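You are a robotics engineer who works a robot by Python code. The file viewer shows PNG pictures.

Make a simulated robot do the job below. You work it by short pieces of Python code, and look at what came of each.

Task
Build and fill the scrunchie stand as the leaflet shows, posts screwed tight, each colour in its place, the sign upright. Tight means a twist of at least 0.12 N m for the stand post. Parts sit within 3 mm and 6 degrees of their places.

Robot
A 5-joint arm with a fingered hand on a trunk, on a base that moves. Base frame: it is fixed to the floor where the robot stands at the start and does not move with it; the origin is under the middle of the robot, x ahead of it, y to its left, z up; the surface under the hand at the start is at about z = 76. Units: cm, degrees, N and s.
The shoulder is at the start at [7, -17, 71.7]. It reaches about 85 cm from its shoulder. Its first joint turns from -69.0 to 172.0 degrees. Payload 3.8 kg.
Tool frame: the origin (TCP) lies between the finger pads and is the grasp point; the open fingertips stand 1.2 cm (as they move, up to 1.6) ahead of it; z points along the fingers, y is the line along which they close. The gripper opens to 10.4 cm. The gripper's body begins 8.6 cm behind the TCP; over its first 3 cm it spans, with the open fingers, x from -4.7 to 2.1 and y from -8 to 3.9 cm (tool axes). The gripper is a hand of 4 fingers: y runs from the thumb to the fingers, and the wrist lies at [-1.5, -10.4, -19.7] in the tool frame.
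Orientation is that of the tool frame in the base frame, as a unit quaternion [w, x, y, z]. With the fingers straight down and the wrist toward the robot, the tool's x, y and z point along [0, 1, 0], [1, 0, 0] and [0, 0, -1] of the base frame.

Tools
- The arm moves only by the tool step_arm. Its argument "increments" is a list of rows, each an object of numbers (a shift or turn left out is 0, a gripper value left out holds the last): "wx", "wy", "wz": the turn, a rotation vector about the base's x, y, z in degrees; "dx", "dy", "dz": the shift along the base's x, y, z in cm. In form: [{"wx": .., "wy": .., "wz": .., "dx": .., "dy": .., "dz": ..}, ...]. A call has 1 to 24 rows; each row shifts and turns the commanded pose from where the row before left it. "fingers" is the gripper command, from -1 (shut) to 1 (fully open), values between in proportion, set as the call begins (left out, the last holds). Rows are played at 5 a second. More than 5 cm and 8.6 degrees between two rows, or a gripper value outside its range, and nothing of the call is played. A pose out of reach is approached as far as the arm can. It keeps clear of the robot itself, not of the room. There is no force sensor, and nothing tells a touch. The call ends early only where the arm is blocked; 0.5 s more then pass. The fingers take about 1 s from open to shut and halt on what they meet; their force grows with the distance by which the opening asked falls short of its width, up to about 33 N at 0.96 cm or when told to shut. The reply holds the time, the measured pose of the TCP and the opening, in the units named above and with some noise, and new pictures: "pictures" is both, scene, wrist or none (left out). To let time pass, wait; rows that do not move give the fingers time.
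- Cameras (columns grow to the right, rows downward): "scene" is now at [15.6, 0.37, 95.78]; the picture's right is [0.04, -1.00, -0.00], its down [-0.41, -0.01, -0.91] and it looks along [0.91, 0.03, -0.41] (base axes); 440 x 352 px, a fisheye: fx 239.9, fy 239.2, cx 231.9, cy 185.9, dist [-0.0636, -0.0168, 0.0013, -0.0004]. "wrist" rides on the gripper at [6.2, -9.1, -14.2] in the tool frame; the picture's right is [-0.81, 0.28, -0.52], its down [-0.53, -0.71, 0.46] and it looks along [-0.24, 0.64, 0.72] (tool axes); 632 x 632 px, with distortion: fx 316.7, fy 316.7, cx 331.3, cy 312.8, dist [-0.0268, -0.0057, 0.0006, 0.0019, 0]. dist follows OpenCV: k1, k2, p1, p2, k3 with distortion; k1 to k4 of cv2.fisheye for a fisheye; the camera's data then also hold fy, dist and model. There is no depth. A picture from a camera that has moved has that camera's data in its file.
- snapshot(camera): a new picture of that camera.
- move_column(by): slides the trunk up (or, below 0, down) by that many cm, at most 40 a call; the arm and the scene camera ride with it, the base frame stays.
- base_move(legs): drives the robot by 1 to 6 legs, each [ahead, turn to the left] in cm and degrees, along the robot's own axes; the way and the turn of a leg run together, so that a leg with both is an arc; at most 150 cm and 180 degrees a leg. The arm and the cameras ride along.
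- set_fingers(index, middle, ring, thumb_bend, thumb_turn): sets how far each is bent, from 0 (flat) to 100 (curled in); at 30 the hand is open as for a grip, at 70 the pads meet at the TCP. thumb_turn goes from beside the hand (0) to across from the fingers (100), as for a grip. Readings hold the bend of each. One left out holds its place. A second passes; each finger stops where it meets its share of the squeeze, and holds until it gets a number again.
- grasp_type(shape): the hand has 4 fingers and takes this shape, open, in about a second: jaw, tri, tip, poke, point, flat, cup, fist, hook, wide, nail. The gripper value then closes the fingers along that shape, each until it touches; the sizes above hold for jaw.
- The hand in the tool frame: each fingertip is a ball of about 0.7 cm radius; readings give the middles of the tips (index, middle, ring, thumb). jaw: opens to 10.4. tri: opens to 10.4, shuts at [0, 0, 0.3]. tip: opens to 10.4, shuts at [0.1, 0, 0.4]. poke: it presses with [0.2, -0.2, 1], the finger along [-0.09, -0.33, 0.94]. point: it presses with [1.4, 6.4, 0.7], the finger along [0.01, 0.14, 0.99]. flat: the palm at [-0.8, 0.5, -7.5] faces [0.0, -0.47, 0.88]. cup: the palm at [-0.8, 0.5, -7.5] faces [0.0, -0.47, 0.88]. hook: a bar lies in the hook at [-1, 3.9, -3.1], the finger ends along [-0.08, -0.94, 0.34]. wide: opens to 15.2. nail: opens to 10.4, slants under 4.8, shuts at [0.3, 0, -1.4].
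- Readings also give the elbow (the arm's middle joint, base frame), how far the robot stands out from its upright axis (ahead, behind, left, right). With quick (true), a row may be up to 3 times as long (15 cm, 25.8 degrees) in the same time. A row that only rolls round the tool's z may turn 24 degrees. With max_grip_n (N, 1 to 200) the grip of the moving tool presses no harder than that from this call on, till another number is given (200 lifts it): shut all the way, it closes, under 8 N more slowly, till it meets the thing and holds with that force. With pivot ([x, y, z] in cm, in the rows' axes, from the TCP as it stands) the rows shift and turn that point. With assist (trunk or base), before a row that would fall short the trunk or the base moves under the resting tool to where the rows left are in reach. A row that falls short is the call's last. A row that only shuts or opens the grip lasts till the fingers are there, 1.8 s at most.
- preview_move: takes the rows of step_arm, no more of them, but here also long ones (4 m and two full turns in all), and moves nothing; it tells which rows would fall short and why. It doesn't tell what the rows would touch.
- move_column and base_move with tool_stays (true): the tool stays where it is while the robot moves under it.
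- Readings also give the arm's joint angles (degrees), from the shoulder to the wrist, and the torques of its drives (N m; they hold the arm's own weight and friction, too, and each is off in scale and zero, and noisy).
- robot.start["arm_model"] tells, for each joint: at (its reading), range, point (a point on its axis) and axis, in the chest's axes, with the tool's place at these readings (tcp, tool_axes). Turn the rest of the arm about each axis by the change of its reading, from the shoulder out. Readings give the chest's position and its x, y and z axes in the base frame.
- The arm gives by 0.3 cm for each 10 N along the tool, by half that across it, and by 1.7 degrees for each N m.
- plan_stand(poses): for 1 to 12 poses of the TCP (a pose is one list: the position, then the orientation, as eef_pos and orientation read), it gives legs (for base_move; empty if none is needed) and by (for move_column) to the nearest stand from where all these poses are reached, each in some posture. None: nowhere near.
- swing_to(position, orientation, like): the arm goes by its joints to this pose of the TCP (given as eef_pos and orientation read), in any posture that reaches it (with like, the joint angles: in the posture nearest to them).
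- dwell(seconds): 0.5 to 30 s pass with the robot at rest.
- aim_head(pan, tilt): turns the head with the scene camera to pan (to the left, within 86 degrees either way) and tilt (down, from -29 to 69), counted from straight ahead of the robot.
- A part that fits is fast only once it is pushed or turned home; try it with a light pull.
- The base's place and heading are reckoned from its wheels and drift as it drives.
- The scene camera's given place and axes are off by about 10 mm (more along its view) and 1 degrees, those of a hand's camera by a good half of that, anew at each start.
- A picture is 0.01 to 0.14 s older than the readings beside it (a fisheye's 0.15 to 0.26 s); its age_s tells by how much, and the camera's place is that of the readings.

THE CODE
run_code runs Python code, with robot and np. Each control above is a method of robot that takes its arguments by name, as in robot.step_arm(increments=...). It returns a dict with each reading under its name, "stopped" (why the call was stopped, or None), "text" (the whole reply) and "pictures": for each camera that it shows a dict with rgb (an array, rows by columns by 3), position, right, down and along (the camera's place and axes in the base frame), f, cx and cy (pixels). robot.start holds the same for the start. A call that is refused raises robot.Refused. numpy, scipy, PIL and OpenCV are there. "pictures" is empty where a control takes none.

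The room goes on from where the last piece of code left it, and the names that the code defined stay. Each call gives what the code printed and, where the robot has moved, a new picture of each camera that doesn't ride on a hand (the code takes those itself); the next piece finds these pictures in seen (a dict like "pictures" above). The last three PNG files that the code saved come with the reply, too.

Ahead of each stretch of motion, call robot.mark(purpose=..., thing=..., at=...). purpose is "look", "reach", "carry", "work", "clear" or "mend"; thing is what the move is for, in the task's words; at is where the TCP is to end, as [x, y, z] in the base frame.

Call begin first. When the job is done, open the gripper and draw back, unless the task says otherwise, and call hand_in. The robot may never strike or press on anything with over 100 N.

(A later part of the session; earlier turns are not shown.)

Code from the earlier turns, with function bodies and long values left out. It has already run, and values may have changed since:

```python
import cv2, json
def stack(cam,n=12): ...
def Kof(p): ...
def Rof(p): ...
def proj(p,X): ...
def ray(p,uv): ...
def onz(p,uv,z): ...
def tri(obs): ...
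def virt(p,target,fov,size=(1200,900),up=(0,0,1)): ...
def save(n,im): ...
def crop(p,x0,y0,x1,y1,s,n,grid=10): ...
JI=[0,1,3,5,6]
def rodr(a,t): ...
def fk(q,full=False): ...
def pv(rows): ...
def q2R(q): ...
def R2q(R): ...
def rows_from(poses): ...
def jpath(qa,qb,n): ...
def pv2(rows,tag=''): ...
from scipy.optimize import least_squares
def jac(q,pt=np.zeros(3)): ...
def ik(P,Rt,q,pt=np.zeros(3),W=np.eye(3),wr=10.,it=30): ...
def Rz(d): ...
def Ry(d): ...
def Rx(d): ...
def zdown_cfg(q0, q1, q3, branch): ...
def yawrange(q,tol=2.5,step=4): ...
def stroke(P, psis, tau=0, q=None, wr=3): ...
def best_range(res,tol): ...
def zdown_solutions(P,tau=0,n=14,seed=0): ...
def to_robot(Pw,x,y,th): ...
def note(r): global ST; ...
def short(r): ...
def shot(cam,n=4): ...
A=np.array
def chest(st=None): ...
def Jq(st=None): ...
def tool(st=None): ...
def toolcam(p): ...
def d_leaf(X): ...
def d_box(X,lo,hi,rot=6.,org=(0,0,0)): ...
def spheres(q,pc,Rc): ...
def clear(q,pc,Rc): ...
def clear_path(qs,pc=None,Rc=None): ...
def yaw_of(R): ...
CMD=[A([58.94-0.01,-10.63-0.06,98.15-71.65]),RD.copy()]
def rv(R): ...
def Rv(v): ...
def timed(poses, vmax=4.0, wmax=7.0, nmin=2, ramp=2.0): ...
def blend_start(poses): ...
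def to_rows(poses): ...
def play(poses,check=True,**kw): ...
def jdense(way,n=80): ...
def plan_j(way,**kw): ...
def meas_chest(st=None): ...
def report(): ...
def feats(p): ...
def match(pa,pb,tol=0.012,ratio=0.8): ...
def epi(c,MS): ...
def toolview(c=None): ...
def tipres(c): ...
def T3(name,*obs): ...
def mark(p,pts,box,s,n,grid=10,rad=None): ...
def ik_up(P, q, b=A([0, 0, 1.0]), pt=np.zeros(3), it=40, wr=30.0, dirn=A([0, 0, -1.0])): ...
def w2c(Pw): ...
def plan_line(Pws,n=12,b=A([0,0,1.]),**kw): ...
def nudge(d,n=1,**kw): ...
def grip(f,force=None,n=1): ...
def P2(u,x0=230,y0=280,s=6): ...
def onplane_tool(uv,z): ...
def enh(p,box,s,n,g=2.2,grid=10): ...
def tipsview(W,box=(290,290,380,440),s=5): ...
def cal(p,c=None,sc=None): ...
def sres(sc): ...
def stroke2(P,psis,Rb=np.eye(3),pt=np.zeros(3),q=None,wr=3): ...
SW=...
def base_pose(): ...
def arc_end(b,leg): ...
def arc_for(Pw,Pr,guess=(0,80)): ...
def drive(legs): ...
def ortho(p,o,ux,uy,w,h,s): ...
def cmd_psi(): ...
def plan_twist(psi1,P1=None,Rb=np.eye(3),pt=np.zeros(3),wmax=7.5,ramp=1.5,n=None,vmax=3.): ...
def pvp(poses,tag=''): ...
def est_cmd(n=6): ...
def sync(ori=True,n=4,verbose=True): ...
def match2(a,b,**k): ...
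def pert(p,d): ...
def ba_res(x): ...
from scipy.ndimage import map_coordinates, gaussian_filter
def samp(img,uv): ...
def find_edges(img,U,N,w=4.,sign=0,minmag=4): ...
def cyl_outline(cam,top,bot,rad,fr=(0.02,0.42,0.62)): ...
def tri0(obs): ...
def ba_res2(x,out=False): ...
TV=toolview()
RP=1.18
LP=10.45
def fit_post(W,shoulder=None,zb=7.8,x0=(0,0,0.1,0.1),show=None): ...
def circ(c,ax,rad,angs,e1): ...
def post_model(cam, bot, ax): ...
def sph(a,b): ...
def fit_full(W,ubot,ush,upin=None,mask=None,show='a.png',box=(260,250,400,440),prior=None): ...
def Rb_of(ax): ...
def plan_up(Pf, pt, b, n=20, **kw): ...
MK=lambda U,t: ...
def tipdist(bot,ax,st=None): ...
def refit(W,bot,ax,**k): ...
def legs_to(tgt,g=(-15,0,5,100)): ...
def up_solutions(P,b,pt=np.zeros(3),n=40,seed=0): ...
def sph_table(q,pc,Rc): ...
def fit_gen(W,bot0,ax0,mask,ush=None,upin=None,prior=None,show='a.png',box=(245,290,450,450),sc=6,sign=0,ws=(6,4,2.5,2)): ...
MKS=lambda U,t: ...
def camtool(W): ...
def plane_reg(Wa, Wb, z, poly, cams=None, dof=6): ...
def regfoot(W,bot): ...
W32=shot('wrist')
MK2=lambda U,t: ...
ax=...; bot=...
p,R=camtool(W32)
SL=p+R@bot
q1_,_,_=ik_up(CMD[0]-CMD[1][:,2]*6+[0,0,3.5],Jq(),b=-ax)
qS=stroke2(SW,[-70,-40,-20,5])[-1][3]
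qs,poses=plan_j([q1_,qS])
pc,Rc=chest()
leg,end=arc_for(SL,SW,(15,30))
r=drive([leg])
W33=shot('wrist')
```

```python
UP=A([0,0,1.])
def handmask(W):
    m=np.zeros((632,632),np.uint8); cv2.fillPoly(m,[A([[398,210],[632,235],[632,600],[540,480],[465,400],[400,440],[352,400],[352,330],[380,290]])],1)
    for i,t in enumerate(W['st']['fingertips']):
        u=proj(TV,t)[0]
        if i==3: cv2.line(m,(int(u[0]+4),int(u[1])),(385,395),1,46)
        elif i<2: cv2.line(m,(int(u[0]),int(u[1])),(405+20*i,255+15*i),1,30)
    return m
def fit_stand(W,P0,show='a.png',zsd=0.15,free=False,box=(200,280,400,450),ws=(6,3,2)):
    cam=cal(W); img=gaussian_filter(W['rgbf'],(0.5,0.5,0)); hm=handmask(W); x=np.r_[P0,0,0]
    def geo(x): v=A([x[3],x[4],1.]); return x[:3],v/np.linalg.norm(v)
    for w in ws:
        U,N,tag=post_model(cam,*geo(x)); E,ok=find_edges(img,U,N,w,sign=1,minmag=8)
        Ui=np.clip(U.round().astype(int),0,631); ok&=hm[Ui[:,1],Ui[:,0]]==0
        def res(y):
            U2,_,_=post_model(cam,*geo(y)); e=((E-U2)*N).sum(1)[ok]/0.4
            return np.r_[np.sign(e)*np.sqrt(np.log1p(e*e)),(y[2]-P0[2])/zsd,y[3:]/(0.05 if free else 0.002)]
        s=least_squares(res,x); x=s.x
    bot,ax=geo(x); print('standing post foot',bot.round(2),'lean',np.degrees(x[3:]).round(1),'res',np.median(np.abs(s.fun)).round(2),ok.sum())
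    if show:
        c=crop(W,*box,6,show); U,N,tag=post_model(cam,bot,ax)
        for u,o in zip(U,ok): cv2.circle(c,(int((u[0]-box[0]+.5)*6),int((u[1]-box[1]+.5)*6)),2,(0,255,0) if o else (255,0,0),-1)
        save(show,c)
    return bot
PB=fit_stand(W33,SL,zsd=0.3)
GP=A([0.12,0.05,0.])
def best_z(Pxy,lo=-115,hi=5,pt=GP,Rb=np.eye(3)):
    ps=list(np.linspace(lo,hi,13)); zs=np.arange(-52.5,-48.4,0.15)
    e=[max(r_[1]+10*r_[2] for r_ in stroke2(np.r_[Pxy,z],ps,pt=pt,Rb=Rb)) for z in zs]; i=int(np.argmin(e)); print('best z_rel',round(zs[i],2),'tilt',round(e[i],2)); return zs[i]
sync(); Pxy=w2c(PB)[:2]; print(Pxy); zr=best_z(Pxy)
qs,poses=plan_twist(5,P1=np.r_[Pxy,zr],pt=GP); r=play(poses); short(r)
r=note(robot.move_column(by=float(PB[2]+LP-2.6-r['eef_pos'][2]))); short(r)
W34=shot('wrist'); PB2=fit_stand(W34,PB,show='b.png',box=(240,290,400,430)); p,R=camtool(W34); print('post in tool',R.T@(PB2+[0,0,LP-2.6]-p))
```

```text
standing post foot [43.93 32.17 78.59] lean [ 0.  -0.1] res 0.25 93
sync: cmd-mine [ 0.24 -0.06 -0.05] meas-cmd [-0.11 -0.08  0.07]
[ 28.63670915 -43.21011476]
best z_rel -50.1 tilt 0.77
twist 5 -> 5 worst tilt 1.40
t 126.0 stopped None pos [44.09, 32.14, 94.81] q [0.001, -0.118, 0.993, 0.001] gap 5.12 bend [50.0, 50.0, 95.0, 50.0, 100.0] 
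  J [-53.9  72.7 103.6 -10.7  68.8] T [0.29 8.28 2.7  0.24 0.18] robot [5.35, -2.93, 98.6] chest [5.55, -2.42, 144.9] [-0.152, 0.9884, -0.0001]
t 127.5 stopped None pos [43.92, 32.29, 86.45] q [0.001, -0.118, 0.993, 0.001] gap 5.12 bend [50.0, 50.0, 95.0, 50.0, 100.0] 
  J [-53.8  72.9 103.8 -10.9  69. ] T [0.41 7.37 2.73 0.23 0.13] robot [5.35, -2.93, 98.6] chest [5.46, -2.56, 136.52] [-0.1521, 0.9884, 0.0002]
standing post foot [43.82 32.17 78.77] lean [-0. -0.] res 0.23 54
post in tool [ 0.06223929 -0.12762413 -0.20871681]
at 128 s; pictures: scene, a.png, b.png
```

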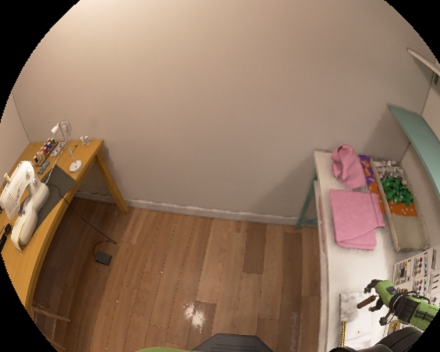

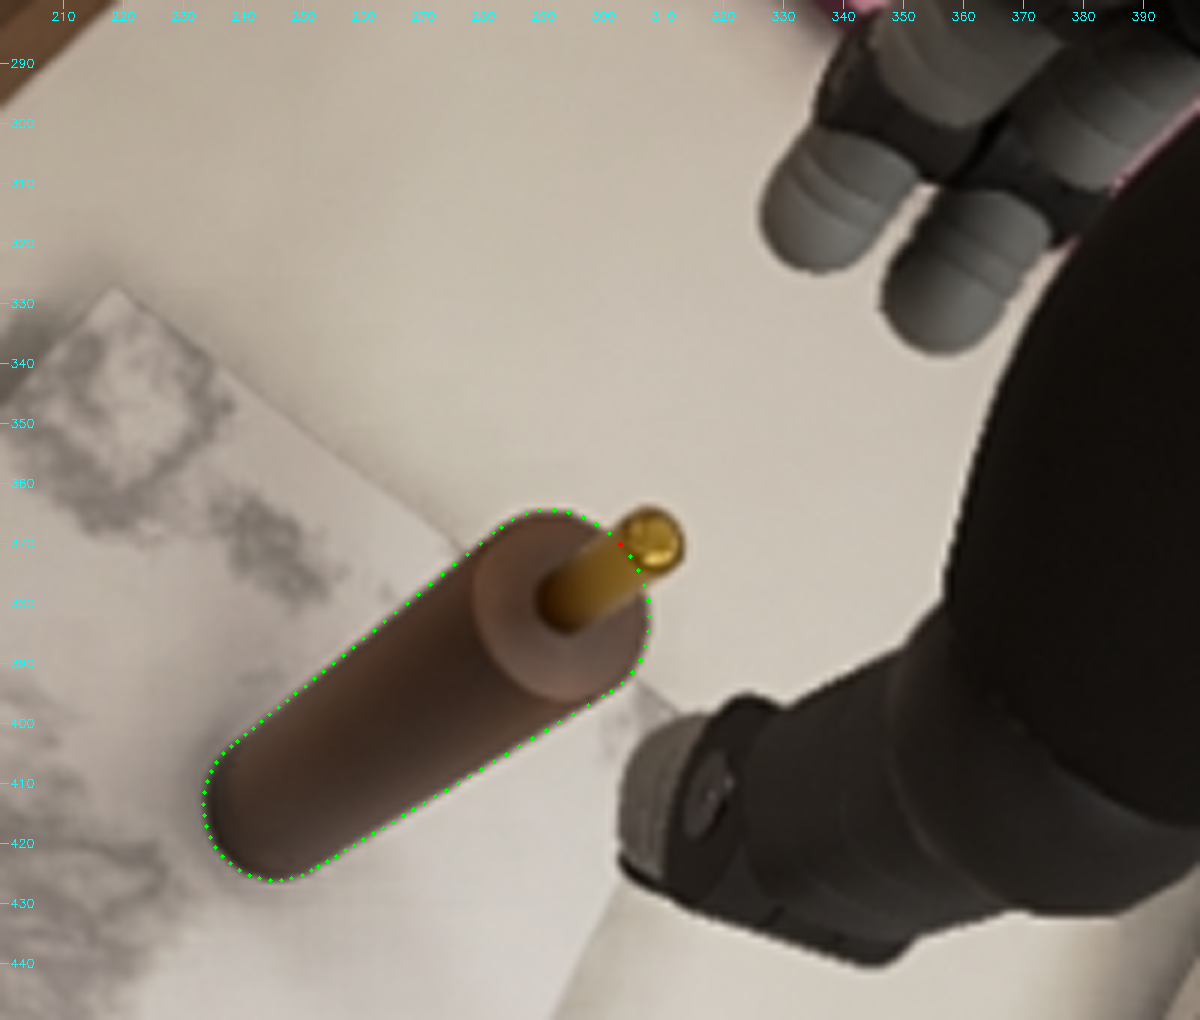

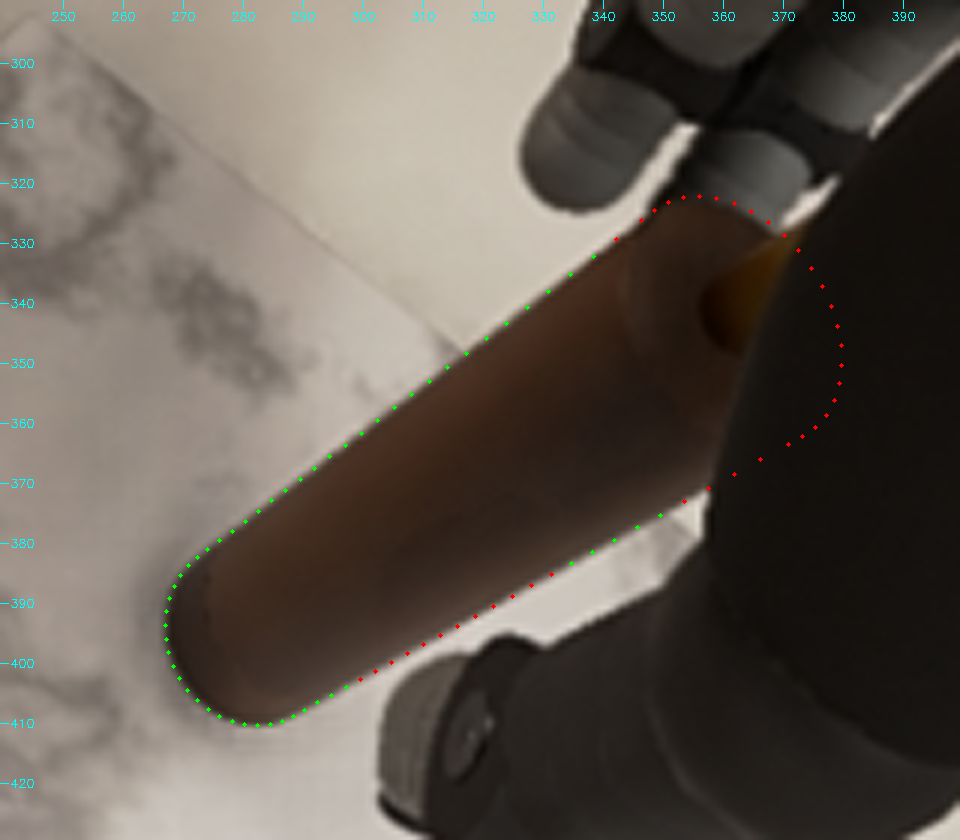

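```python
robot.mark(purpose='work',thing='stand post',at=[43.8,32.1,86.4])
sync(); p,R=tool(); r=nudge(R@A([-0.06,-0.22,0]),n=1)
r=grip(-0.68); short(r); print(r['fingertips'])
W35=shot('wrist'); FR=(0.02,0.3,0.6); fit_post(W35,zb=7.75)
PAX=CMD[0]+CMD[1]@GP
qs,poses=plan_twist(-55,P1=PAX-[0,0,0.08],pt=GP,wmax=6); r=play(poses); short(r); print(r['fingertips']); report()
W36=shot('wrist'); fit_post(W36,zb=7.75)
def pview(Ws,n='a.png',box=(255,305,385,425),s=5): save(n,np.hstack([enh(W,box,s,'t.png',g=2.6) for W in Ws]))
pview([W35,W36])
```

```text
sync: cmd-mine [-0.13 -0.07 -0.07] meas-cmd [0.12 0.09 0.09]
t 129.7 stopped None pos [44.29, 32.06, 86.27] q [0.001, -0.118, 0.993, 0.001] gap 1.96 bend [64.0, 67.0, 98.0, 62.0, 100.0] 
  J [-53.9  72.6 103.6 -10.6  68.7] T [1.97 7.78 3.21 0.32 0.24] robot [5.35, -2.94, 98.6] chest [5.5, -2.58, 136.52] [-0.1519, 0.9884, 0.0004]
[[0.97, 1.56, 0.34], [-0.96, 1.32, 0.1], [-2.54, -0.68, -6.01], [0.07, -1.45, 0.18]]
post bottom [0.07 0.17 7.75] at tips [0.15 0.11] tilt x,y deg [-0.6  0.5] res 0.32 53
twist 5 -> -55 worst tilt 1.48
t 132.4 stopped None pos [43.91, 31.89, 86.2] q [-0.004, 0.393, 0.92, 0.003] gap 1.9 bend [62.0, 65.0, 100.0, 63.0, 100.0] 
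  J [-38.3  50.4 115.9 -65.5  91.6] T [-0.55  8.86  4.47 -0.21  0.13] robot [5.35, -2.93, 98.6] chest [5.46, -2.52, 136.52] [-0.1521, 0.9884, -0.0001]
[[0.88, 1.62, 0.38], [-0.95, 1.4, 0.27], [-2.48, -0.4, -6.5], [-0.02, -1.68, 0.19]]
meas-cmd [ 0.01  0.14 -0.06] [ 0.4 -0.4 -0. ] meas-fk [-0.01  0.04 -0.1 ] [ 0.1 -0.1 -0.2] yaw 43.7 z axis [-0.005  0.009 -1.   ]
post bottom [0.06 0.09 7.75] at tips [0.15 0.11] tilt x,y deg [-0.7 -0.2] res 0.33 53
at 132 s; pictures: scene, t.png, a.png
```

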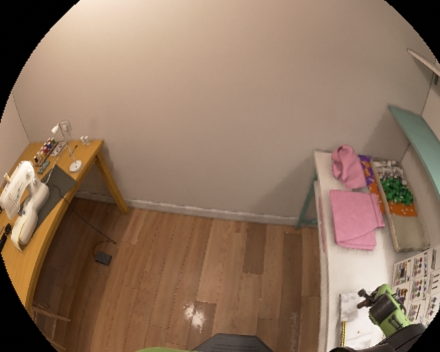

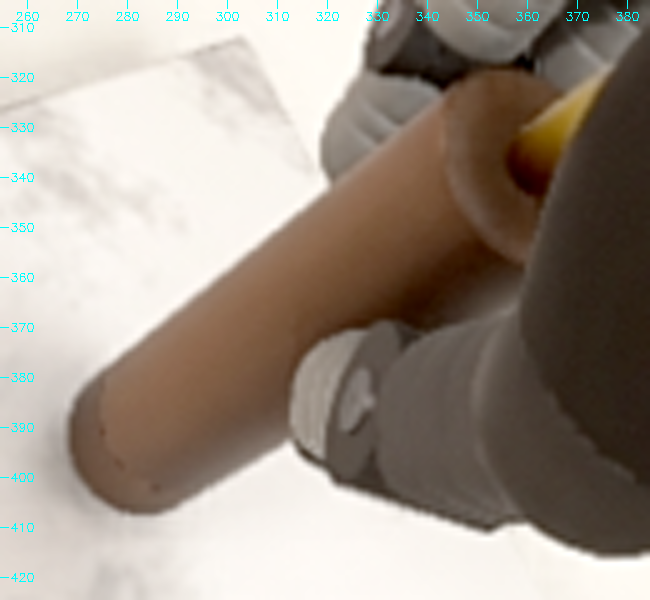

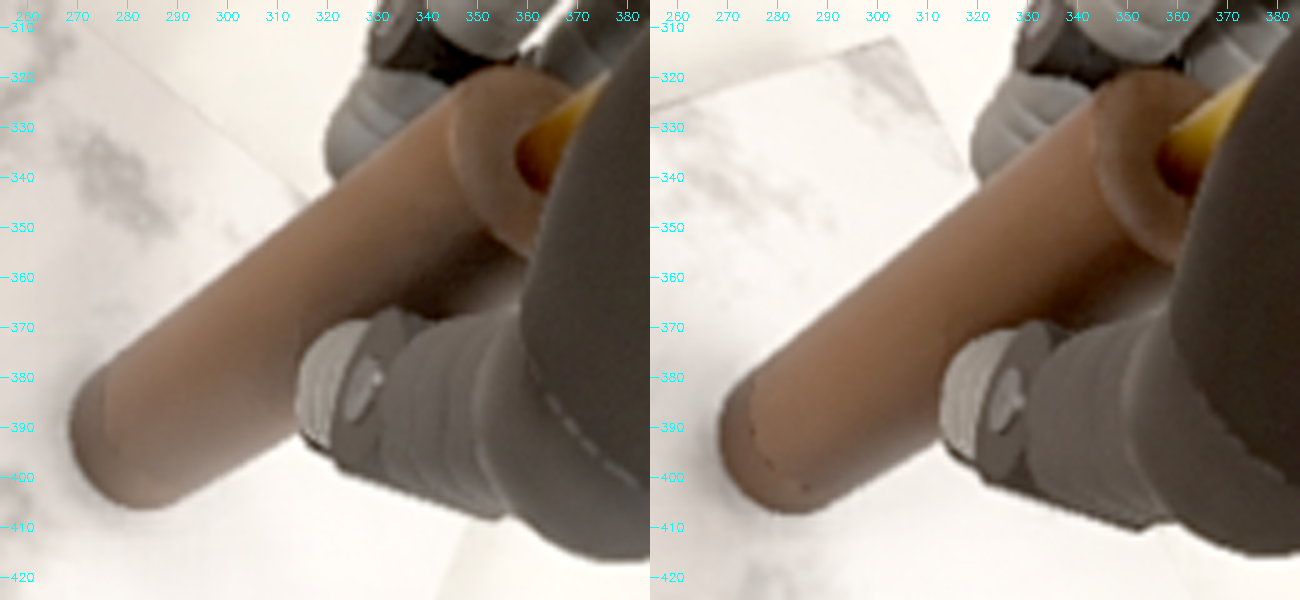

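```python
qs,poses=plan_twist(-115,P1=PAX-[0,0,0.16],pt=GP,wmax=6); r=play(poses); short(r); print(r['fingertips'])
W37=shot('wrist'); fit_post(W37,zb=7.75)
r=grip(-0.25)
qs,poses=plan_twist(5,P1=PAX,pt=GP,wmax=8); r=play(poses); short(r)
W38=shot('wrist'); PB3=fit_stand(W38,PB,show=None); p,R=camtool(W38); print('post in tool',R.T@(PB3+[0,0,LP-2.6]-p))
pview([W37,W34,W38],s=4)
```

```text
twist -55 -> -115 worst tilt 0.65
t 135.1 stopped None pos [43.81, 32.02, 86.19] q [0.0, 0.799, 0.602, 0.006] gap 1.91 bend [64.0, 65.0, 100.0, 62.0, 100.0] 
  J [ -14.1   33.8  106.6 -109.2  118.5] T [ 1.95  8.57  3.81 -0.57  0.24] robot [5.35, -2.93, 98.7] chest [5.53, -2.56, 136.43] [-0.1522, 0.9883, -0.0001]
[[0.87, 1.46, 0.38], [-0.95, 1.4, 0.27], [-2.48, -0.4, -6.5], [0.03, -1.81, 0.25]]
post bottom [-0.04 -0.08  7.75] at tips [0.06 0.06] tilt x,y deg [-0.8 -1. ] res 0.46 53
twist -115 -> 5 worst tilt 1.48
t 140.3 stopped None pos [44.24, 32.07, 86.29] q [-0.002, -0.121, 0.993, -0.004] gap 3.86 bend [55.0, 55.0, 95.0, 55.0, 100.0] 
  J [-54.4  73.5 103.4 -10.1  69.4] T [1.35 7.26 3.06 0.07 0.27] robot [5.35, -2.93, 98.6] chest [5.34, -2.57, 136.46] [-0.1521, 0.9884, 0.0]
standing post foot [43.87 32.04 78.73] lean [ 0. -0.] res 0.24 49
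post in tool [ 0.23728724  0.14946416 -0.27742407]
at 140 s; pictures: scene, t.png, a.png
```

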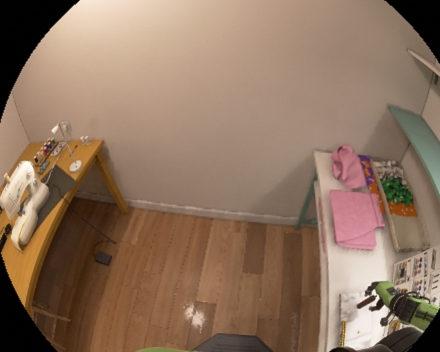

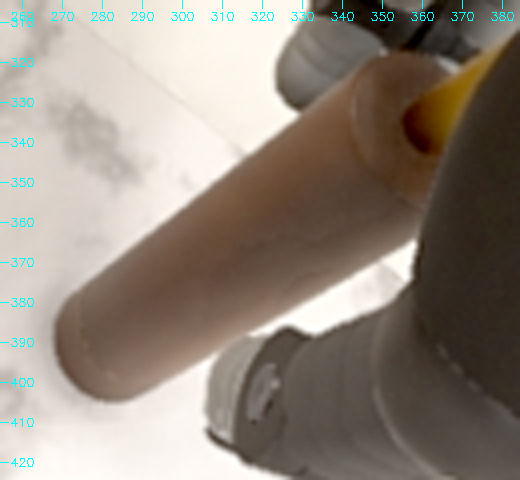

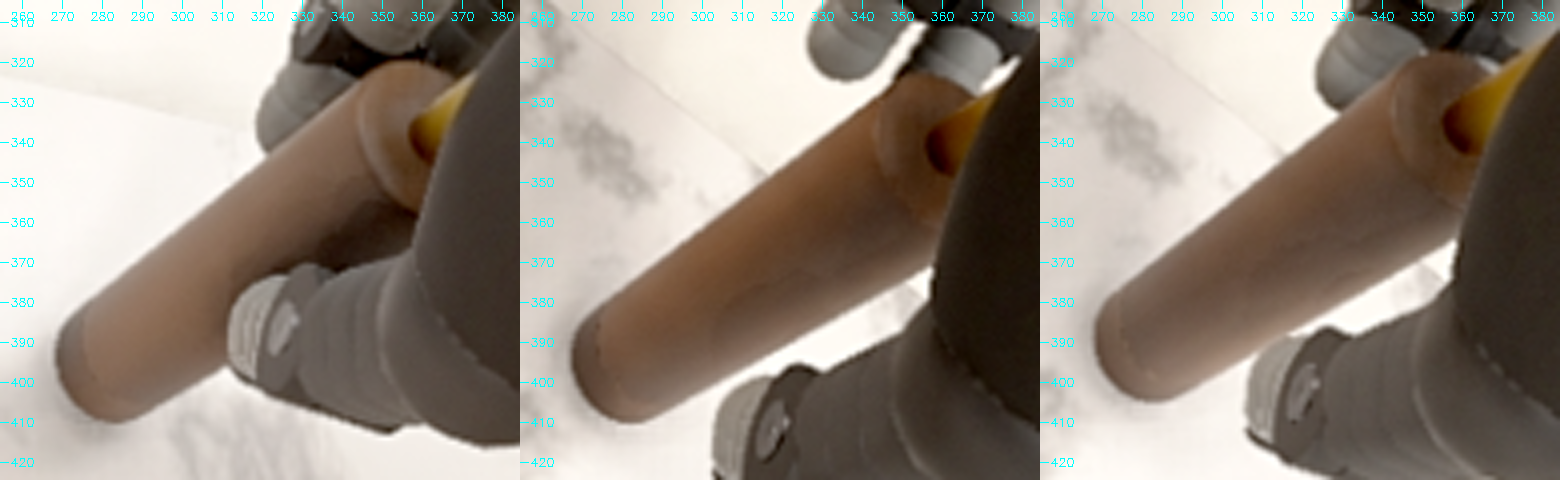

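```python
def unwrap(W,PBw,hs=np.arange(0.1,10.4,0.05),azs=np.arange(0,360,2.)):
    cam=cal(W); a=np.radians(azs); H,Aa=np.meshgrid(hs,a,indexing='ij'); n=np.stack([np.cos(Aa),np.sin(Aa),0*Aa],-1)
    X=PBw+RP*n+H[...,None]*UP; uv=proj(cam,X.reshape(-1,3)).reshape(H.shape+(2,)); v=samp(W['rgbf'],uv)
    d=cam['position']-X; d[...,2]=0; vis=(n*d).sum(-1)/np.linalg.norm(d,axis=-1)>0.35
    hm=handmask(W); vis&=hm[np.clip(uv[...,1].round().astype(int),0,631),np.clip(uv[...,0].round().astype(int),0,631)]==0
    v[~vis]=np.nan; return v,hs,azs
def grain(W,PBw):
    v,hs,azs=unwrap(W,PBw); import warnings
    with warnings.catch_warnings():
        warnings.simplefilter('ignore')
        band=np.nanmean(v[(hs>0.35)&(hs<0.95)],0); body=np.nanmean(v[(hs>1.7)&(hs<2.6)],0)
    return azs,np.log(band/body)[:,0],np.log(body[:,0]/body[:,1])
import matplotlib; matplotlib.use('Agg'); import matplotlib.pyplot as plt
def grainplot(Ws,PB0,n='g.png'):
    fig,axs=plt.subplots(2,1,figsize=(11,7))
    for i,W in enumerate(Ws):
        P=fit_stand(W,PB0,show=None,zsd=0.05); az,g,c=grain(W,P); axs[0].plot(az,g,label=str(i)); axs[1].plot(az,c)
    axs[0].legend(); axs[0].grid(); axs[1].grid(); fig.savefig(n,dpi=90); plt.close(fig)
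grainplot([W34,W35,W36,W37,W38],A([43.85,32.1,78.7]))
def sink(Wa,Wb,P0,poly=(36,51,22,38)):
    Pa=fit_stand(Wa,P0,show=None,zsd=0.02); cb=plane_reg(Wa,Wb,78.35,poly); ca=cal(Wa)
    out=[]
    for W,cam in ((Wa,ca),(Wb,cb)):
        img=gaussian_filter(W['rgbf'],(0.5,0.5,0)); z=0
        for w in (4,2.5,2):
            U,N,tag=post_model(cam,Pa+[0,0,z],UP); E,ok=find_edges(img,U,N,w,sign=1); k=ok&(tag==0)
            J=((post_model(cam,Pa+[0,0,z+0.1],UP)[0]-U)*N).sum(1)/0.1; z+=(J[k]@((E-U)*N).sum(1)[k])/(J[k]@J[k])
        out.append(z)
    print('height change',round(out[1]-out[0],3)); return out[1]-out[0]
sink(W34,W38,A([43.85,32.1,78.7]))
```

```text
Traceback (most recent call last):
  File "code84", line 14, in <module>
    import matplotlib; matplotlib.use('Agg'); import matplotlib.pyplot as plt
    ^^^^^^^^^^^^^^^^^
ModuleNotFoundError: No module named 'matplotlib'
at 140 s; pictures: none, as the robot has not moved
```

```python
COLS=[(255,0,0),(0,160,0),(0,0,255),(200,140,0),(180,0,180),(0,170,170),(0,0,0),(120,120,120),(255,120,120),(120,120,255)]
def grainplot(Ws,PB0,n='g.png',shifts=None):
    im=np.full((700,1100,3),255,np.uint8)
    for a in range(0,361,30): cv2.line(im,(10+3*a,0),(10+3*a,700),(220,220,220),1); cv2.putText(im,str(a),(3*a,345),0,0.45,(0,0,0),1)
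    G=[]
    for i,W in enumerate(Ws):
        P=fit_stand(W,PB0,show=None,zsd=0.05); az,g,c=grain(W,P); G.append((az,g,c)); az=(az+(shifts[i] if shifts else 0))%360
        for a,y,y2 in zip(az,g,c):
            if np.isfinite(y): cv2.circle(im,(int(10+3*a),int(170-y*450)),2,COLS[i%10],-1)
            if np.isfinite(y2): cv2.circle(im,(int(10+3*a),int(680-(y2-0.15)*600)),2,COLS[i%10],-1)
        cv2.putText(im,str(i),(20+25*i,20),0,0.7,COLS[i%10],2)
    save(n,im); return G
def sink(Wa,Wb,P0,poly=(36,51,22,38)):
    Pa=fit_stand(Wa,P0,show=None,zsd=0.02); cb=plane_reg(Wa,Wb,78.35,poly); ca=cal(Wa)
    out=[]
    for W,cam in ((Wa,ca),(Wb,cb)):
        img=gaussian_filter(W['rgbf'],(0.5,0.5,0)); z=0
        for w in (4,2.5,2):
            U,N,tag=post_model(cam,Pa+[0,0,z],UP); E,ok=find_edges(img,U,N,w,sign=1); k=ok&(tag==0)
            J=((post_model(cam,Pa+[0,0,z+0.1],UP)[0]-U)*N).sum(1)/0.1; z+=(J[k]@((E-U)*N).sum(1)[k])/(J[k]@J[k])
        out.append(z)
    print('height change',round(out[1]-out[0],3)); return out[1]-out[0]
G=grainplot([W34,W35,W36,W37,W38],A([43.85,32.1,78.7]),shifts=[0,0,60,120,120])
sink(W34,W38,A([43.85,32.1,78.7]))
```

```text
standing post foot [43.83 32.19 78.73] lean [-0. -0.] res 0.26 54
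standing post foot [43.84 32.23 78.73] lean [-0.1  0. ] res 0.3 47
standing post foot [44.01 31.99 78.71] lean [-0.  0.] res 0.21 47
standing post foot [43.98 32.01 78.73] lean [0.1 0.1] res 0.26 45
standing post foot [43.87 32.04 78.72] lean [ 0. -0.] res 0.24 49
standing post foot [43.83 32.2  78.71] lean [-0. -0.] res 0.27 54
reg [-0.   -0.02  0.1  -0.04  0.11  0.03] 22570 0.99
height change -0.054
at 140 s; pictures: g.png
```

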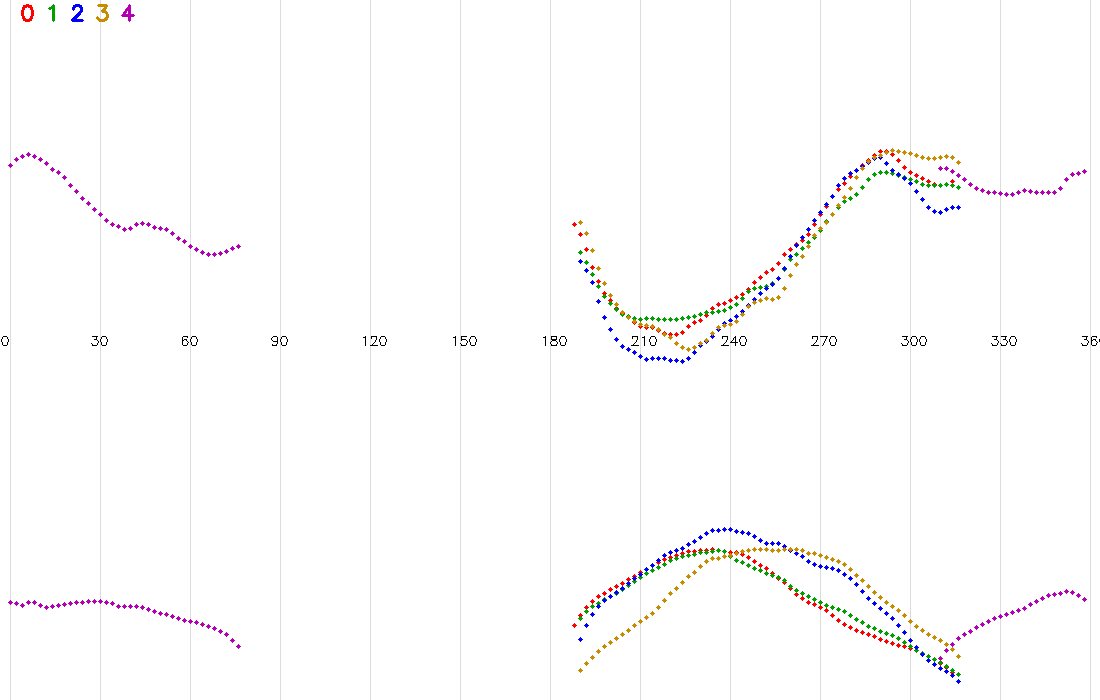

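```python
def slip(Wa,Wb,P0):
    # how far the post lagged behind the hand between two pictures with the hand closed
    import io,contextlib
    with contextlib.redirect_stdout(io.StringIO()):
        az,ga,_=grain(Wa,fit_stand(Wa,P0,show=None,zsd=0.05)); _,gb,_=grain(Wb,fit_stand(Wb,P0,show=None,zsd=0.05))
    d=(yaw_of(toolcam(Wb))-yaw_of(toolcam(Wa))+180)%360-180; best=[]
    for s in np.arange(-10,min(abs(d),90)+11,1.):
        x=np.interp((az+d+s)%360,az,gb,period=360); k=np.isfinite(x)&np.isfinite(ga)
        if k.sum()>15: best.append((np.std(x[k]-ga[k])/ (np.std(ga[k])+np.std(x[k])+0.01),s))
    best.sort(); return round(d),best[0][1],round(best[0][0],2),round(float(np.nanstd(ga)),3)
print(slip(W35,W37,A([43.85,32.1,78.7])))
def do_stroke(PAX,P0,psi1=-115,f=-0.68,close=True,dz=0.08):
    if close: r=grip(f)
    Wa=shot('wrist',3)
    qs,poses=plan_twist(psi1,P1=PAX-[0,0,dz],pt=GP,wmax=7.8); r=play(poses)
    Wb=shot('wrist',3); print('t',r['t'],'tips',r['fingertips'][0],r['fingertips'][1],r['fingertips'][3],'gap',r['finger_gap'],'T',A(r['joint torques'])[JI],'hand turn, slip, misfit, contrast',slip(Wa,Wb,P0))
    return Wa,Wb
def rewind(PAX,psi=5):
    qs,poses=plan_twist(psi,P1=PAX,pt=GP,wmax=8.2); poses=[poses[0]]*2+poses
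    r=play(poses,fingers=-0.25); return shot('wrist',3)
P0=A([43.85,32.1,78.7]); HIST=[]
sync(); print(CMD[0]+CMD[1]@GP-PAX)
for i in range(2):
    Wa,Wb=do_stroke(PAX,P0); Wc=rewind(PAX); HIST.append((Wa,Wb,Wc)); sink(W34,Wc,P0)
pview([HIST[0][1],HIST[1][1],HIST[1][2]],s=4)
```

```text
(-120, np.float64(2.0), np.float64(0.13), 0.124)
sync: cmd-mine [ 0.02 -0.19  0.06] meas-cmd [ 0.05 -0.07 -0.04]
[ 0.02545863 -0.18809231  0.05114923]
twist 5 -> -115 worst tilt 1.67
t 145.1 tips [0.87, 1.68, 0.44] [-0.86, 1.41, 0.46] [0.1, -1.64, 0.29] gap 1.77 T [ 2.71  8.37  4.64 -0.22  0.21] hand turn, slip, misfit, contrast (-120, np.float64(97.0), np.float64(0.16), 0.081)
twist -115 -> 5 worst tilt 1.50
standing post foot [43.83 32.2  78.71] lean [-0. -0.] res 0.27 54
reg [ 0.01  0.07 -0.   -0.23  0.03  0.05] 22079 0.99
height change -0.09
twist 5 -> -115 worst tilt 1.48
t 155.2 tips [0.89, 1.66, 0.38] [-0.93, 1.57, 0.33] [-0.04, -1.48, 0.13] gap 1.95 T [ 0.42  6.61  3.58 -0.96  0.09] hand turn, slip, misfit, contrast (-120, np.float64(0.0), np.float64(0.22), 0.062)
twist -115 -> 5 worst tilt 1.50
standing post foot [43.83 32.2  78.71] lean [-0. -0.] res 0.27 54
reg [-0.    0.05 -0.09 -0.03 -0.02 -0.08] 21973 0.99
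height change -0.115
at 160 s; pictures: scene, t.png, a.png
```

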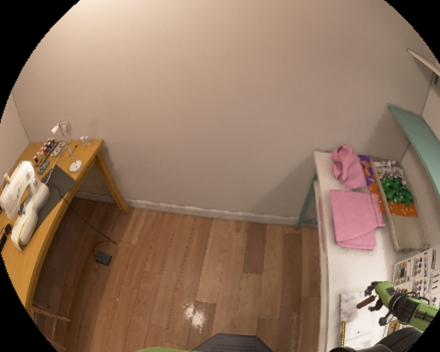

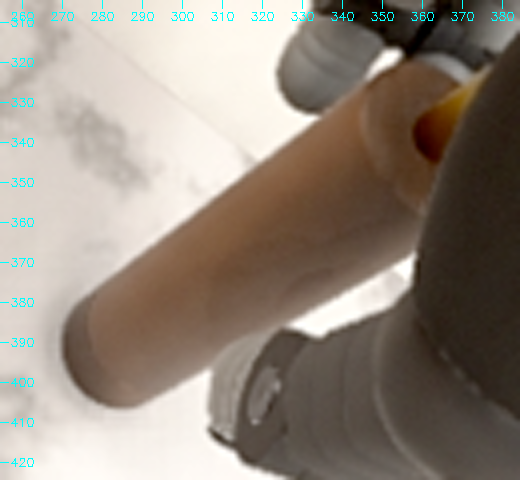

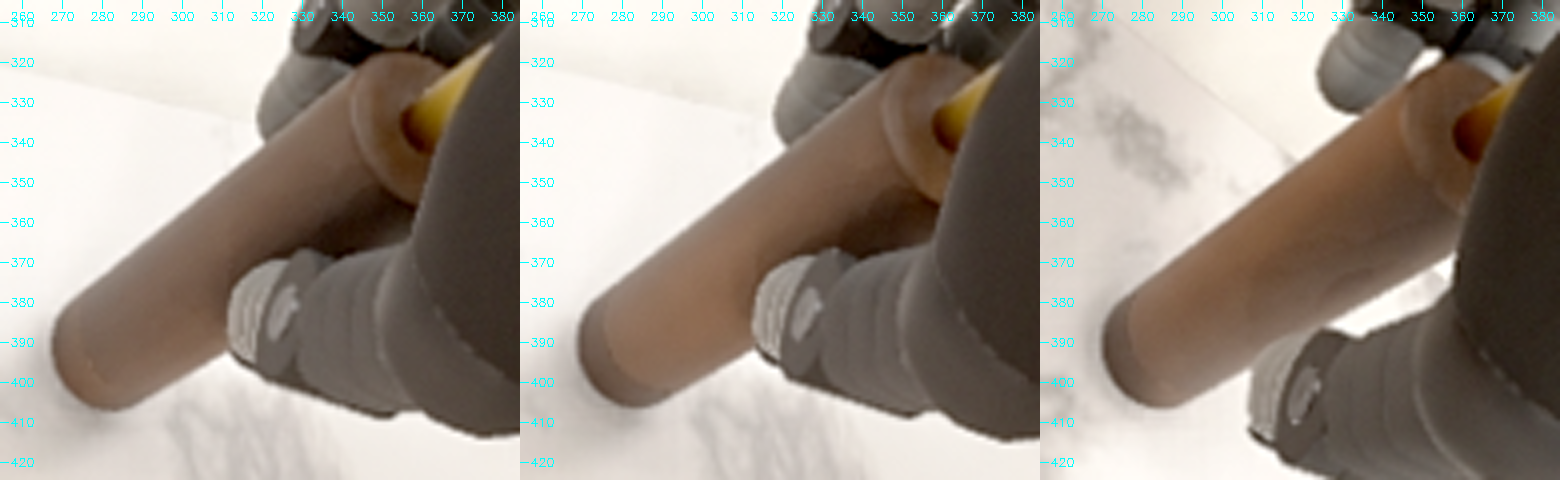

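```python
G=grainplot([W34,W38,HIST[0][0],HIST[0][1],HIST[0][2],HIST[1][0],HIST[1][1],HIST[1][2]],P0,shifts=[0,120,120,240,240,240,360,360])
```

```text
standing post foot [43.83 32.19 78.73] lean [-0. -0.] res 0.26 54
standing post foot [43.87 32.04 78.72] lean [ 0. -0.] res 0.24 49
standing post foot [43.87 32.04 78.71] lean [ 0. -0.] res 0.23 48
standing post foot [44.01 32.09 78.7 ] lean [-0. -0.] res 0.27 46
standing post foot [44.06 32.12 78.7 ] lean [-0.1  0. ] res 0.26 49
standing post foot [43.9  32.09 78.71] lean [ 0. -0.] res 0.24 46
standing post foot [43.83 32.13 78.7 ] lean [-0. -0.] res 0.25 46
standing post foot [43.86 32.21 78.71] lean [-0. -0.] res 0.25 47
at 160 s; pictures: g.png
```

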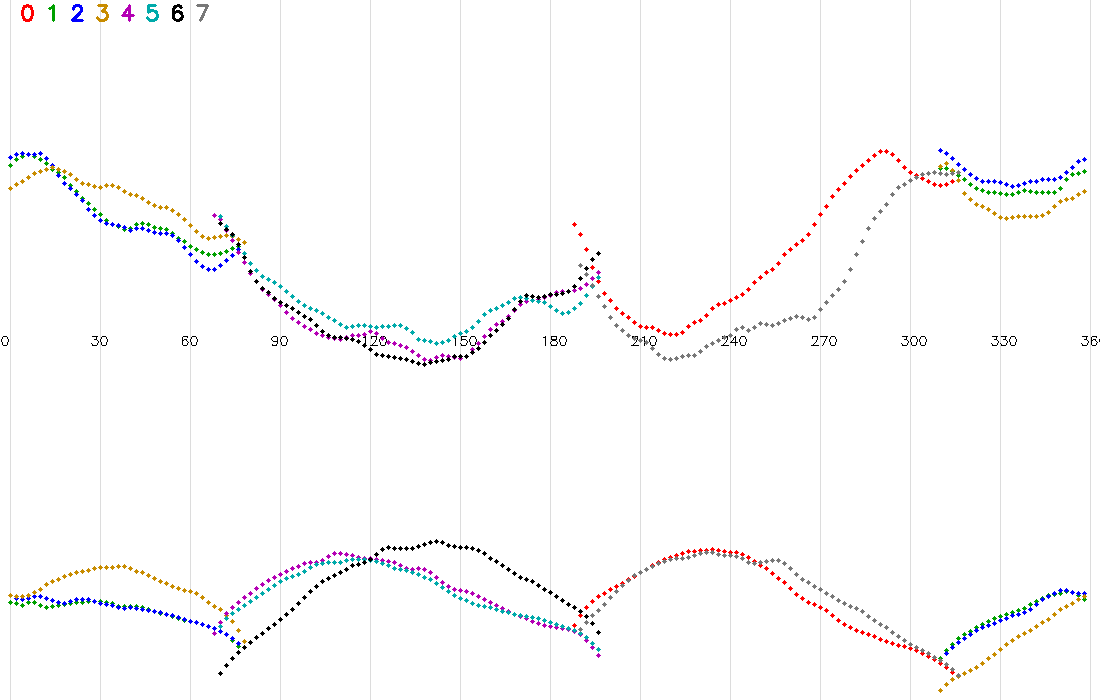

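```python
import io,contextlib
def gr(W,P0):
    if 'gr' not in W:
        with contextlib.redirect_stdout(io.StringIO()): W['gr']=grain(W,fit_stand(W,P0,show=None,zsd=0.05))
    return W['gr']
def slip(Wa,Wb,P0):
    az,ga,_=gr(Wa,P0); _,gb,_=gr(Wb,P0)
    d=(yaw_of(toolcam(Wb))-yaw_of(toolcam(Wa))+180)%360-180; best=[]
    for s in np.arange(-8,min(abs(d),62)+9,1.):
        x=np.interp((az+d+s)%360,az,gb,period=360); k=np.isfinite(x)&np.isfinite(ga)
        if k.sum()>24: best.append((np.sqrt(np.var(x[k]-ga[k])+0.25*np.mean(x[k]-ga[k])**2)/(np.std(ga[k])+np.std(x[k])+0.02),s))
    best.sort(); return round(d),float(best[0][1]),round(float(best[0][0]),2),round(float(np.nanstd(ga)),3)
def half(PAX,P0,Wa,psi1,dz):
    qs,poses=plan_twist(psi1,P1=PAX-[0,0,dz],pt=GP,wmax=7.8); r=play(poses)
    Wb=shot('wrist',3); s=slip(Wa,Wb,P0); ft=A(r['fingertips'])
    print('t',r['t'],'tips x',ft[[0,1,3],0],'y',ft[[0,1,3],1],'T',A(r['joint torques'])[JI],'turn,slip,misfit,contrast',s)
    return Wb,s[1],(ft[0,0]+ft[1,0])/2-ft[3,0]
stop=False
for i in range(3):
    r=grip(-0.68); Wa=shot('wrist',3)
    Wm,s1,d1=half(PAX,P0,Wa,-55,0.04)
    if s1>14 or d1>0.45: stop=True; HIST.append((Wa,Wm,None)); break
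    Wb,s2_,d2=half(PAX,P0,Wm,-115,0.08)
    if s2_>14 or d2>0.45: stop=True; HIST.append((Wm,Wb,None)); break
    Wc=rewind(PAX); HIST.append((Wa,Wb,Wc)); sink(W34,Wc,P0)
print(stop,len(HIST)); pview([w for w in HIST[-1] if w is not None],s=4)
```

```text
twist 5 -> -55 worst tilt 1.48
t 163.7 tips x [ 0.85 -0.86  0.01] y [ 1.58  1.59 -1.6 ] T [-1.07  6.65  4.65 -0.16  0.18] turn,slip,misfit,contrast (-60, -5.0, 0.14, 0.13)
twist -55 -> -115 worst tilt 0.70
t 165.9 tips x [ 0.85 -0.89  0.1 ] y [ 1.58  1.53 -1.6 ] T [ 1.64  6.58  4.46 -0.86  0.09] turn,slip,misfit,contrast (-60, 3.0, 0.12, 0.161)
twist -115 -> 5 worst tilt 1.50
standing post foot [43.83 32.2  78.71] lean [-0. -0.] res 0.27 54
reg [ 0.   -0.04  0.06  0.03  0.09 -0.05] 18933 0.98
height change -0.17
twist 5 -> -55 worst tilt 1.48
t 174.2 tips x [ 0.9  -0.96  0.02] y [ 1.66  1.61 -1.54] T [-1.26  7.68  4.83  0.08  0.23] turn,slip,misfit,contrast (-60, 36.0, 0.33, 0.062)
True 4
at 174 s; pictures: scene, t.png, a.png
```

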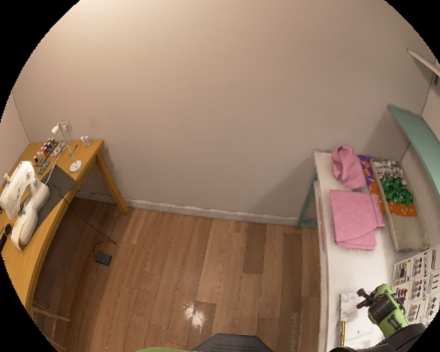

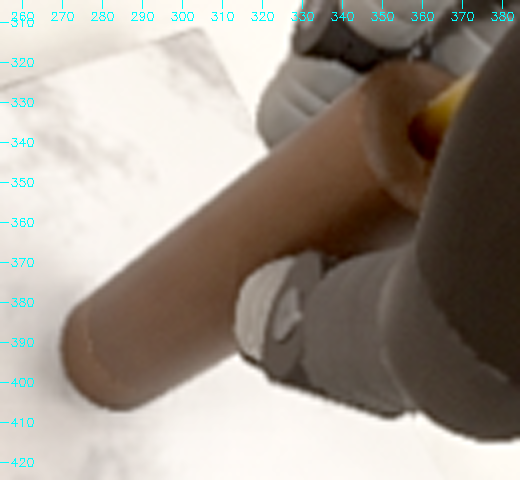

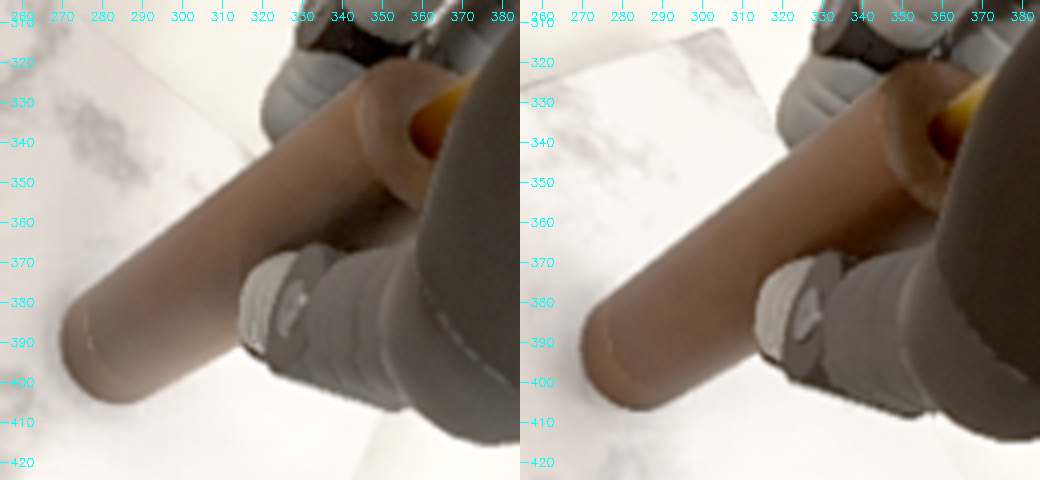

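```python
with contextlib.redirect_stdout(io.StringIO()):
    G=grainplot([W34,W38,HIST[0][1],HIST[0][2],HIST[-1][0],HIST[-1][1]],P0,shifts=[0,115,235,230,465,525])
```

```text
at 174 s; pictures: g.png
```

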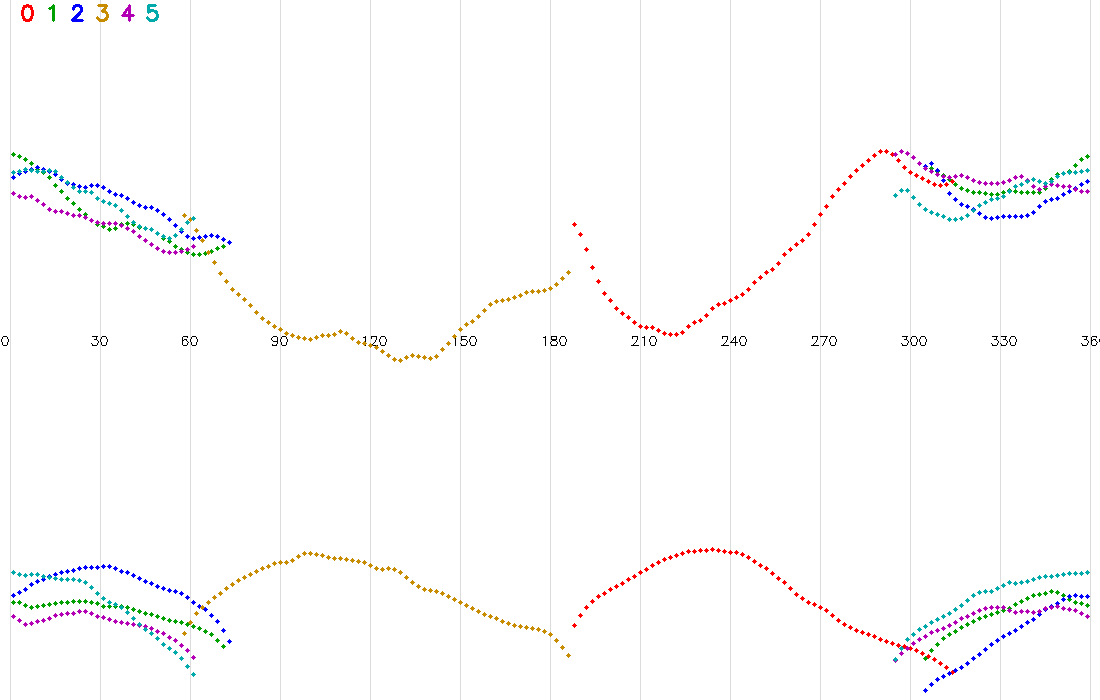

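```python
def half(PAX,P0,Wa,psi1,dz):
    qs,poses=plan_twist(psi1,P1=PAX-[0,0,dz],pt=GP,wmax=7.8); r=play(poses)
    Wb=shot('wrist',3); s=slip(Wa,Wb,P0); ft=A(r['fingertips']); d=(ft[0,0]+ft[1,0])/2-ft[3,0]
    print('t',r['t'],'tips x',ft[[0,1,3],0],'y',ft[[0,1,3],1],'T',A(r['joint torques'])[JI],'turn,slip,misfit,contrast',s)
    return Wb,bool((s[1]>14 and s[2]<0.26) or abs(d)>0.3 or s[2]>0.45)
def run_strokes(n,PAX,P0,Wref,Wm=None,poly=(36,51,22,38)):
    for i in range(n):
        Wa=None
        if Wm is None:
            r=grip(-0.68); Wa=shot('wrist',3); Wm,st=half(PAX,P0,Wa,-55,0.03)
            if st: HIST.append((Wa,Wm,None)); return True
        Wb,st=half(PAX,P0,Wm,-115,0.06)
        if st: HIST.append((Wm,Wb,None)); return True
        Wc=rewind(PAX); HIST.append((Wa or Wm,Wb,Wc)); Wm=None
        with contextlib.redirect_stdout(io.StringIO()): h=sink(Wref,Wc,P0,poly)
        print('sunk',round(h,3))
    return False
print(run_strokes(3,PAX,P0,W34,Wm=HIST[-1][1])); pview([w for w in HIST[-1] if w is not None],s=4)
```

```text
twist -55 -> -115 worst tilt 0.72
t 176.3 tips x [ 0.92 -0.92  0.06] y [ 1.59  1.43 -1.51] T [ 1.62  7.16  4.6  -0.8   0.15] turn,slip,misfit,contrast (-60, 2.0, 0.25, 0.046)
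twist -115 -> 5 worst tilt 1.50
sunk -0.205
twist 5 -> -55 worst tilt 1.49
!! t: 183.4
eef_pos: [44.08, 31.94, 86.2]
orientation: [-0.002, -0.118, 0.993, -0.002]
finger_gap: 1.98
shape: tri
bend: [63.0, 64.0, 100.0, 62.0, 100.0]
fingertips: [[0.94, 1.56, 0.41], [-0.93, 1.59, 0.31], [-2.45, -0.5, -6.52], [0.1, -1.55, 0.16]]
joint angles: [-54.2, 72.9, 0.0, 103.7, 0.0, -10.5, 69.1]
joint torques: [0.26, 8.37, -1.16, 2.94, -0.04, 0.07, 0.24]
elbow: [54.26, 5.34, 128.44]
out of reach, approached as far as the arm can: row 1 (row 1: the arm can't take that pose from this posture; short by 0.3 cm and 3.0 degrees)
joints allow a turn about the tool's z of: [0.0, 0.0]
trunk travel left (down, up): [-81.8, 12.2]
robot x, y, heading: [5.35, -2.93, 98.6]
stands out: [34.0, 27.2, 30.9, 56.2]
chest position: [5.48, -2.49, 136.6]
chest axes: [[-0.1521, 0.9884, 0.0], [-0.9884, -0.1521, 0.0002], [0.0002, 0.0, 1.0]]
head pan, tilt: [4.9, 48.0]
t 183.4 tips x [ 0.94 -0.93  0.1 ] y [ 1.56  1.59 -1.55] T [0.26 8.37 2.94 0.07 0.24] turn,slip,misfit,contrast (0, 0.0, 0.07, 0.076)
twist -55 -> -115 worst tilt 0.72
t 185.7 tips x [ 0.91 -1.    0.1 ] y [ 1.61  1.47 -1.55] T [-0.52  8.25  4.33 -0.42  0.15] turn,slip,misfit,contrast (-60, -2.0, 0.19, 0.071)
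twist -115 -> 5 worst tilt 1.50
PREVIEW: would fall short: row 12, 13, 14, 15, 16, 17 (row 12: the arm can't take that pose from this posture; short by 0.1 cm and 5.0 degrees; no clear posture reaches the last pose from here; with assist the robot looks for a place from which the rows are in reach)
sunk -0.125
twist -115 -> -55 worst tilt 0.71
PREVIEW: would fall short: row 6 (row 6: the arm can't take that pose from this posture; short by 0.2 cm and 4.0 degrees; another posture of the arm reaches the last pose; with assist the robot looks for a place from which the rows are in reach)
Traceback (most recent call last):
  File "code90", line 19, in <module>
    print(run_strokes(3,PAX,P0,W34,Wm=HIST[-1][1])); pview([w for w in HIST[-1] if w is not None],s=4)
          ~~~~~~~~~~~^^^^^^^^^^^^^^^^^^^^^^^^^^^^^
  File "code90", line 11, in run_strokes
    r=grip(-0.68); Wa=shot('wrist',3); Wm,st=half(PAX,P0,Wa,-55,0.03)
                                             ~~~~^^^^^^^^^^^^^^^^^^^^
  File "code90", line 4, in half
    Wb=shot('wrist',3); s=slip(Wa,Wb,P0); ft=A(r['fingertips']); d=(ft[0,0]+ft[1,0])/2-ft[3,0]
                                               ~^^^^^^^^^^^^^^
TypeError: 'NoneType' object is not subscriptable
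at 187 s; pictures: scene
```

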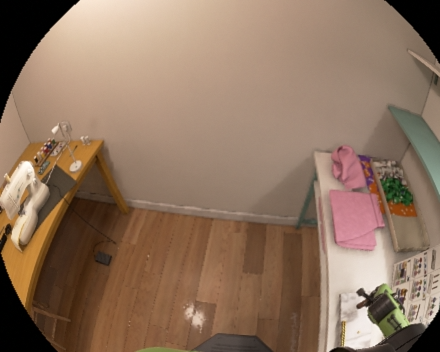

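```python
class Halt(Exception): pass
def play(poses,check=True,**kw):
    rows=to_rows(poses)
    if check:
        t=robot.preview_move(increments=rows[:24])['text'].split('\n')[0]
        if 'every row' not in t: raise Halt('PREVIEW: '+t)
    k=int(np.ceil(len(rows)/24)); idx=np.array_split(np.arange(len(rows)),k)
    for ii in idx:
        r=note(robot.step_arm(increments=[rows[i] for i in ii],**kw))
        CMD[0],CMD[1]=poses[ii[-1]+1][0].copy(),poses[ii[-1]+1][1].copy()
        if r['stopped'] or 'short' in r['text']:
            sync(); raise Halt(r['text'])
    return r
sync(); report(); print(CMD[0]+CMD[1]@GP,PAX)
Wm=shot('wrist'); fit_post(Wm,zb=7.6); PBn=fit_stand(Wm,P0,show=None); print(w2c(PBn))
zr=best_z(PAX[:2],hi=2)
```

```text
sync: cmd-mine [-0.02  0.17  0.06] meas-cmd [0.18 0.14 0.07]
meas-cmd [0.18 0.14 0.07] [ 0.  -0.1 -0.1] meas-fk [0.16 0.21 0.18] [ 0.1 -0.2 -0.1] yaw 43.7 z axis [ 0.003  0.001 -1.   ]
[ 28.30759221 -43.05443923 -50.17617661] [ 28.28676603 -43.35418782 -50.17084399]
post bottom [0.11 0.03 7.6 ] at tips [0.07 0.08] tilt x,y deg [ 0.3 -0.4] res 0.26 53
standing post foot [43.76 31.94 78.71] lean [-0.  0.] res 0.24 47
[ 28.24632765 -42.94879338 -57.9056543 ]
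best z_rel -50.55 tilt 0.81
at 187 s; pictures: scene
```

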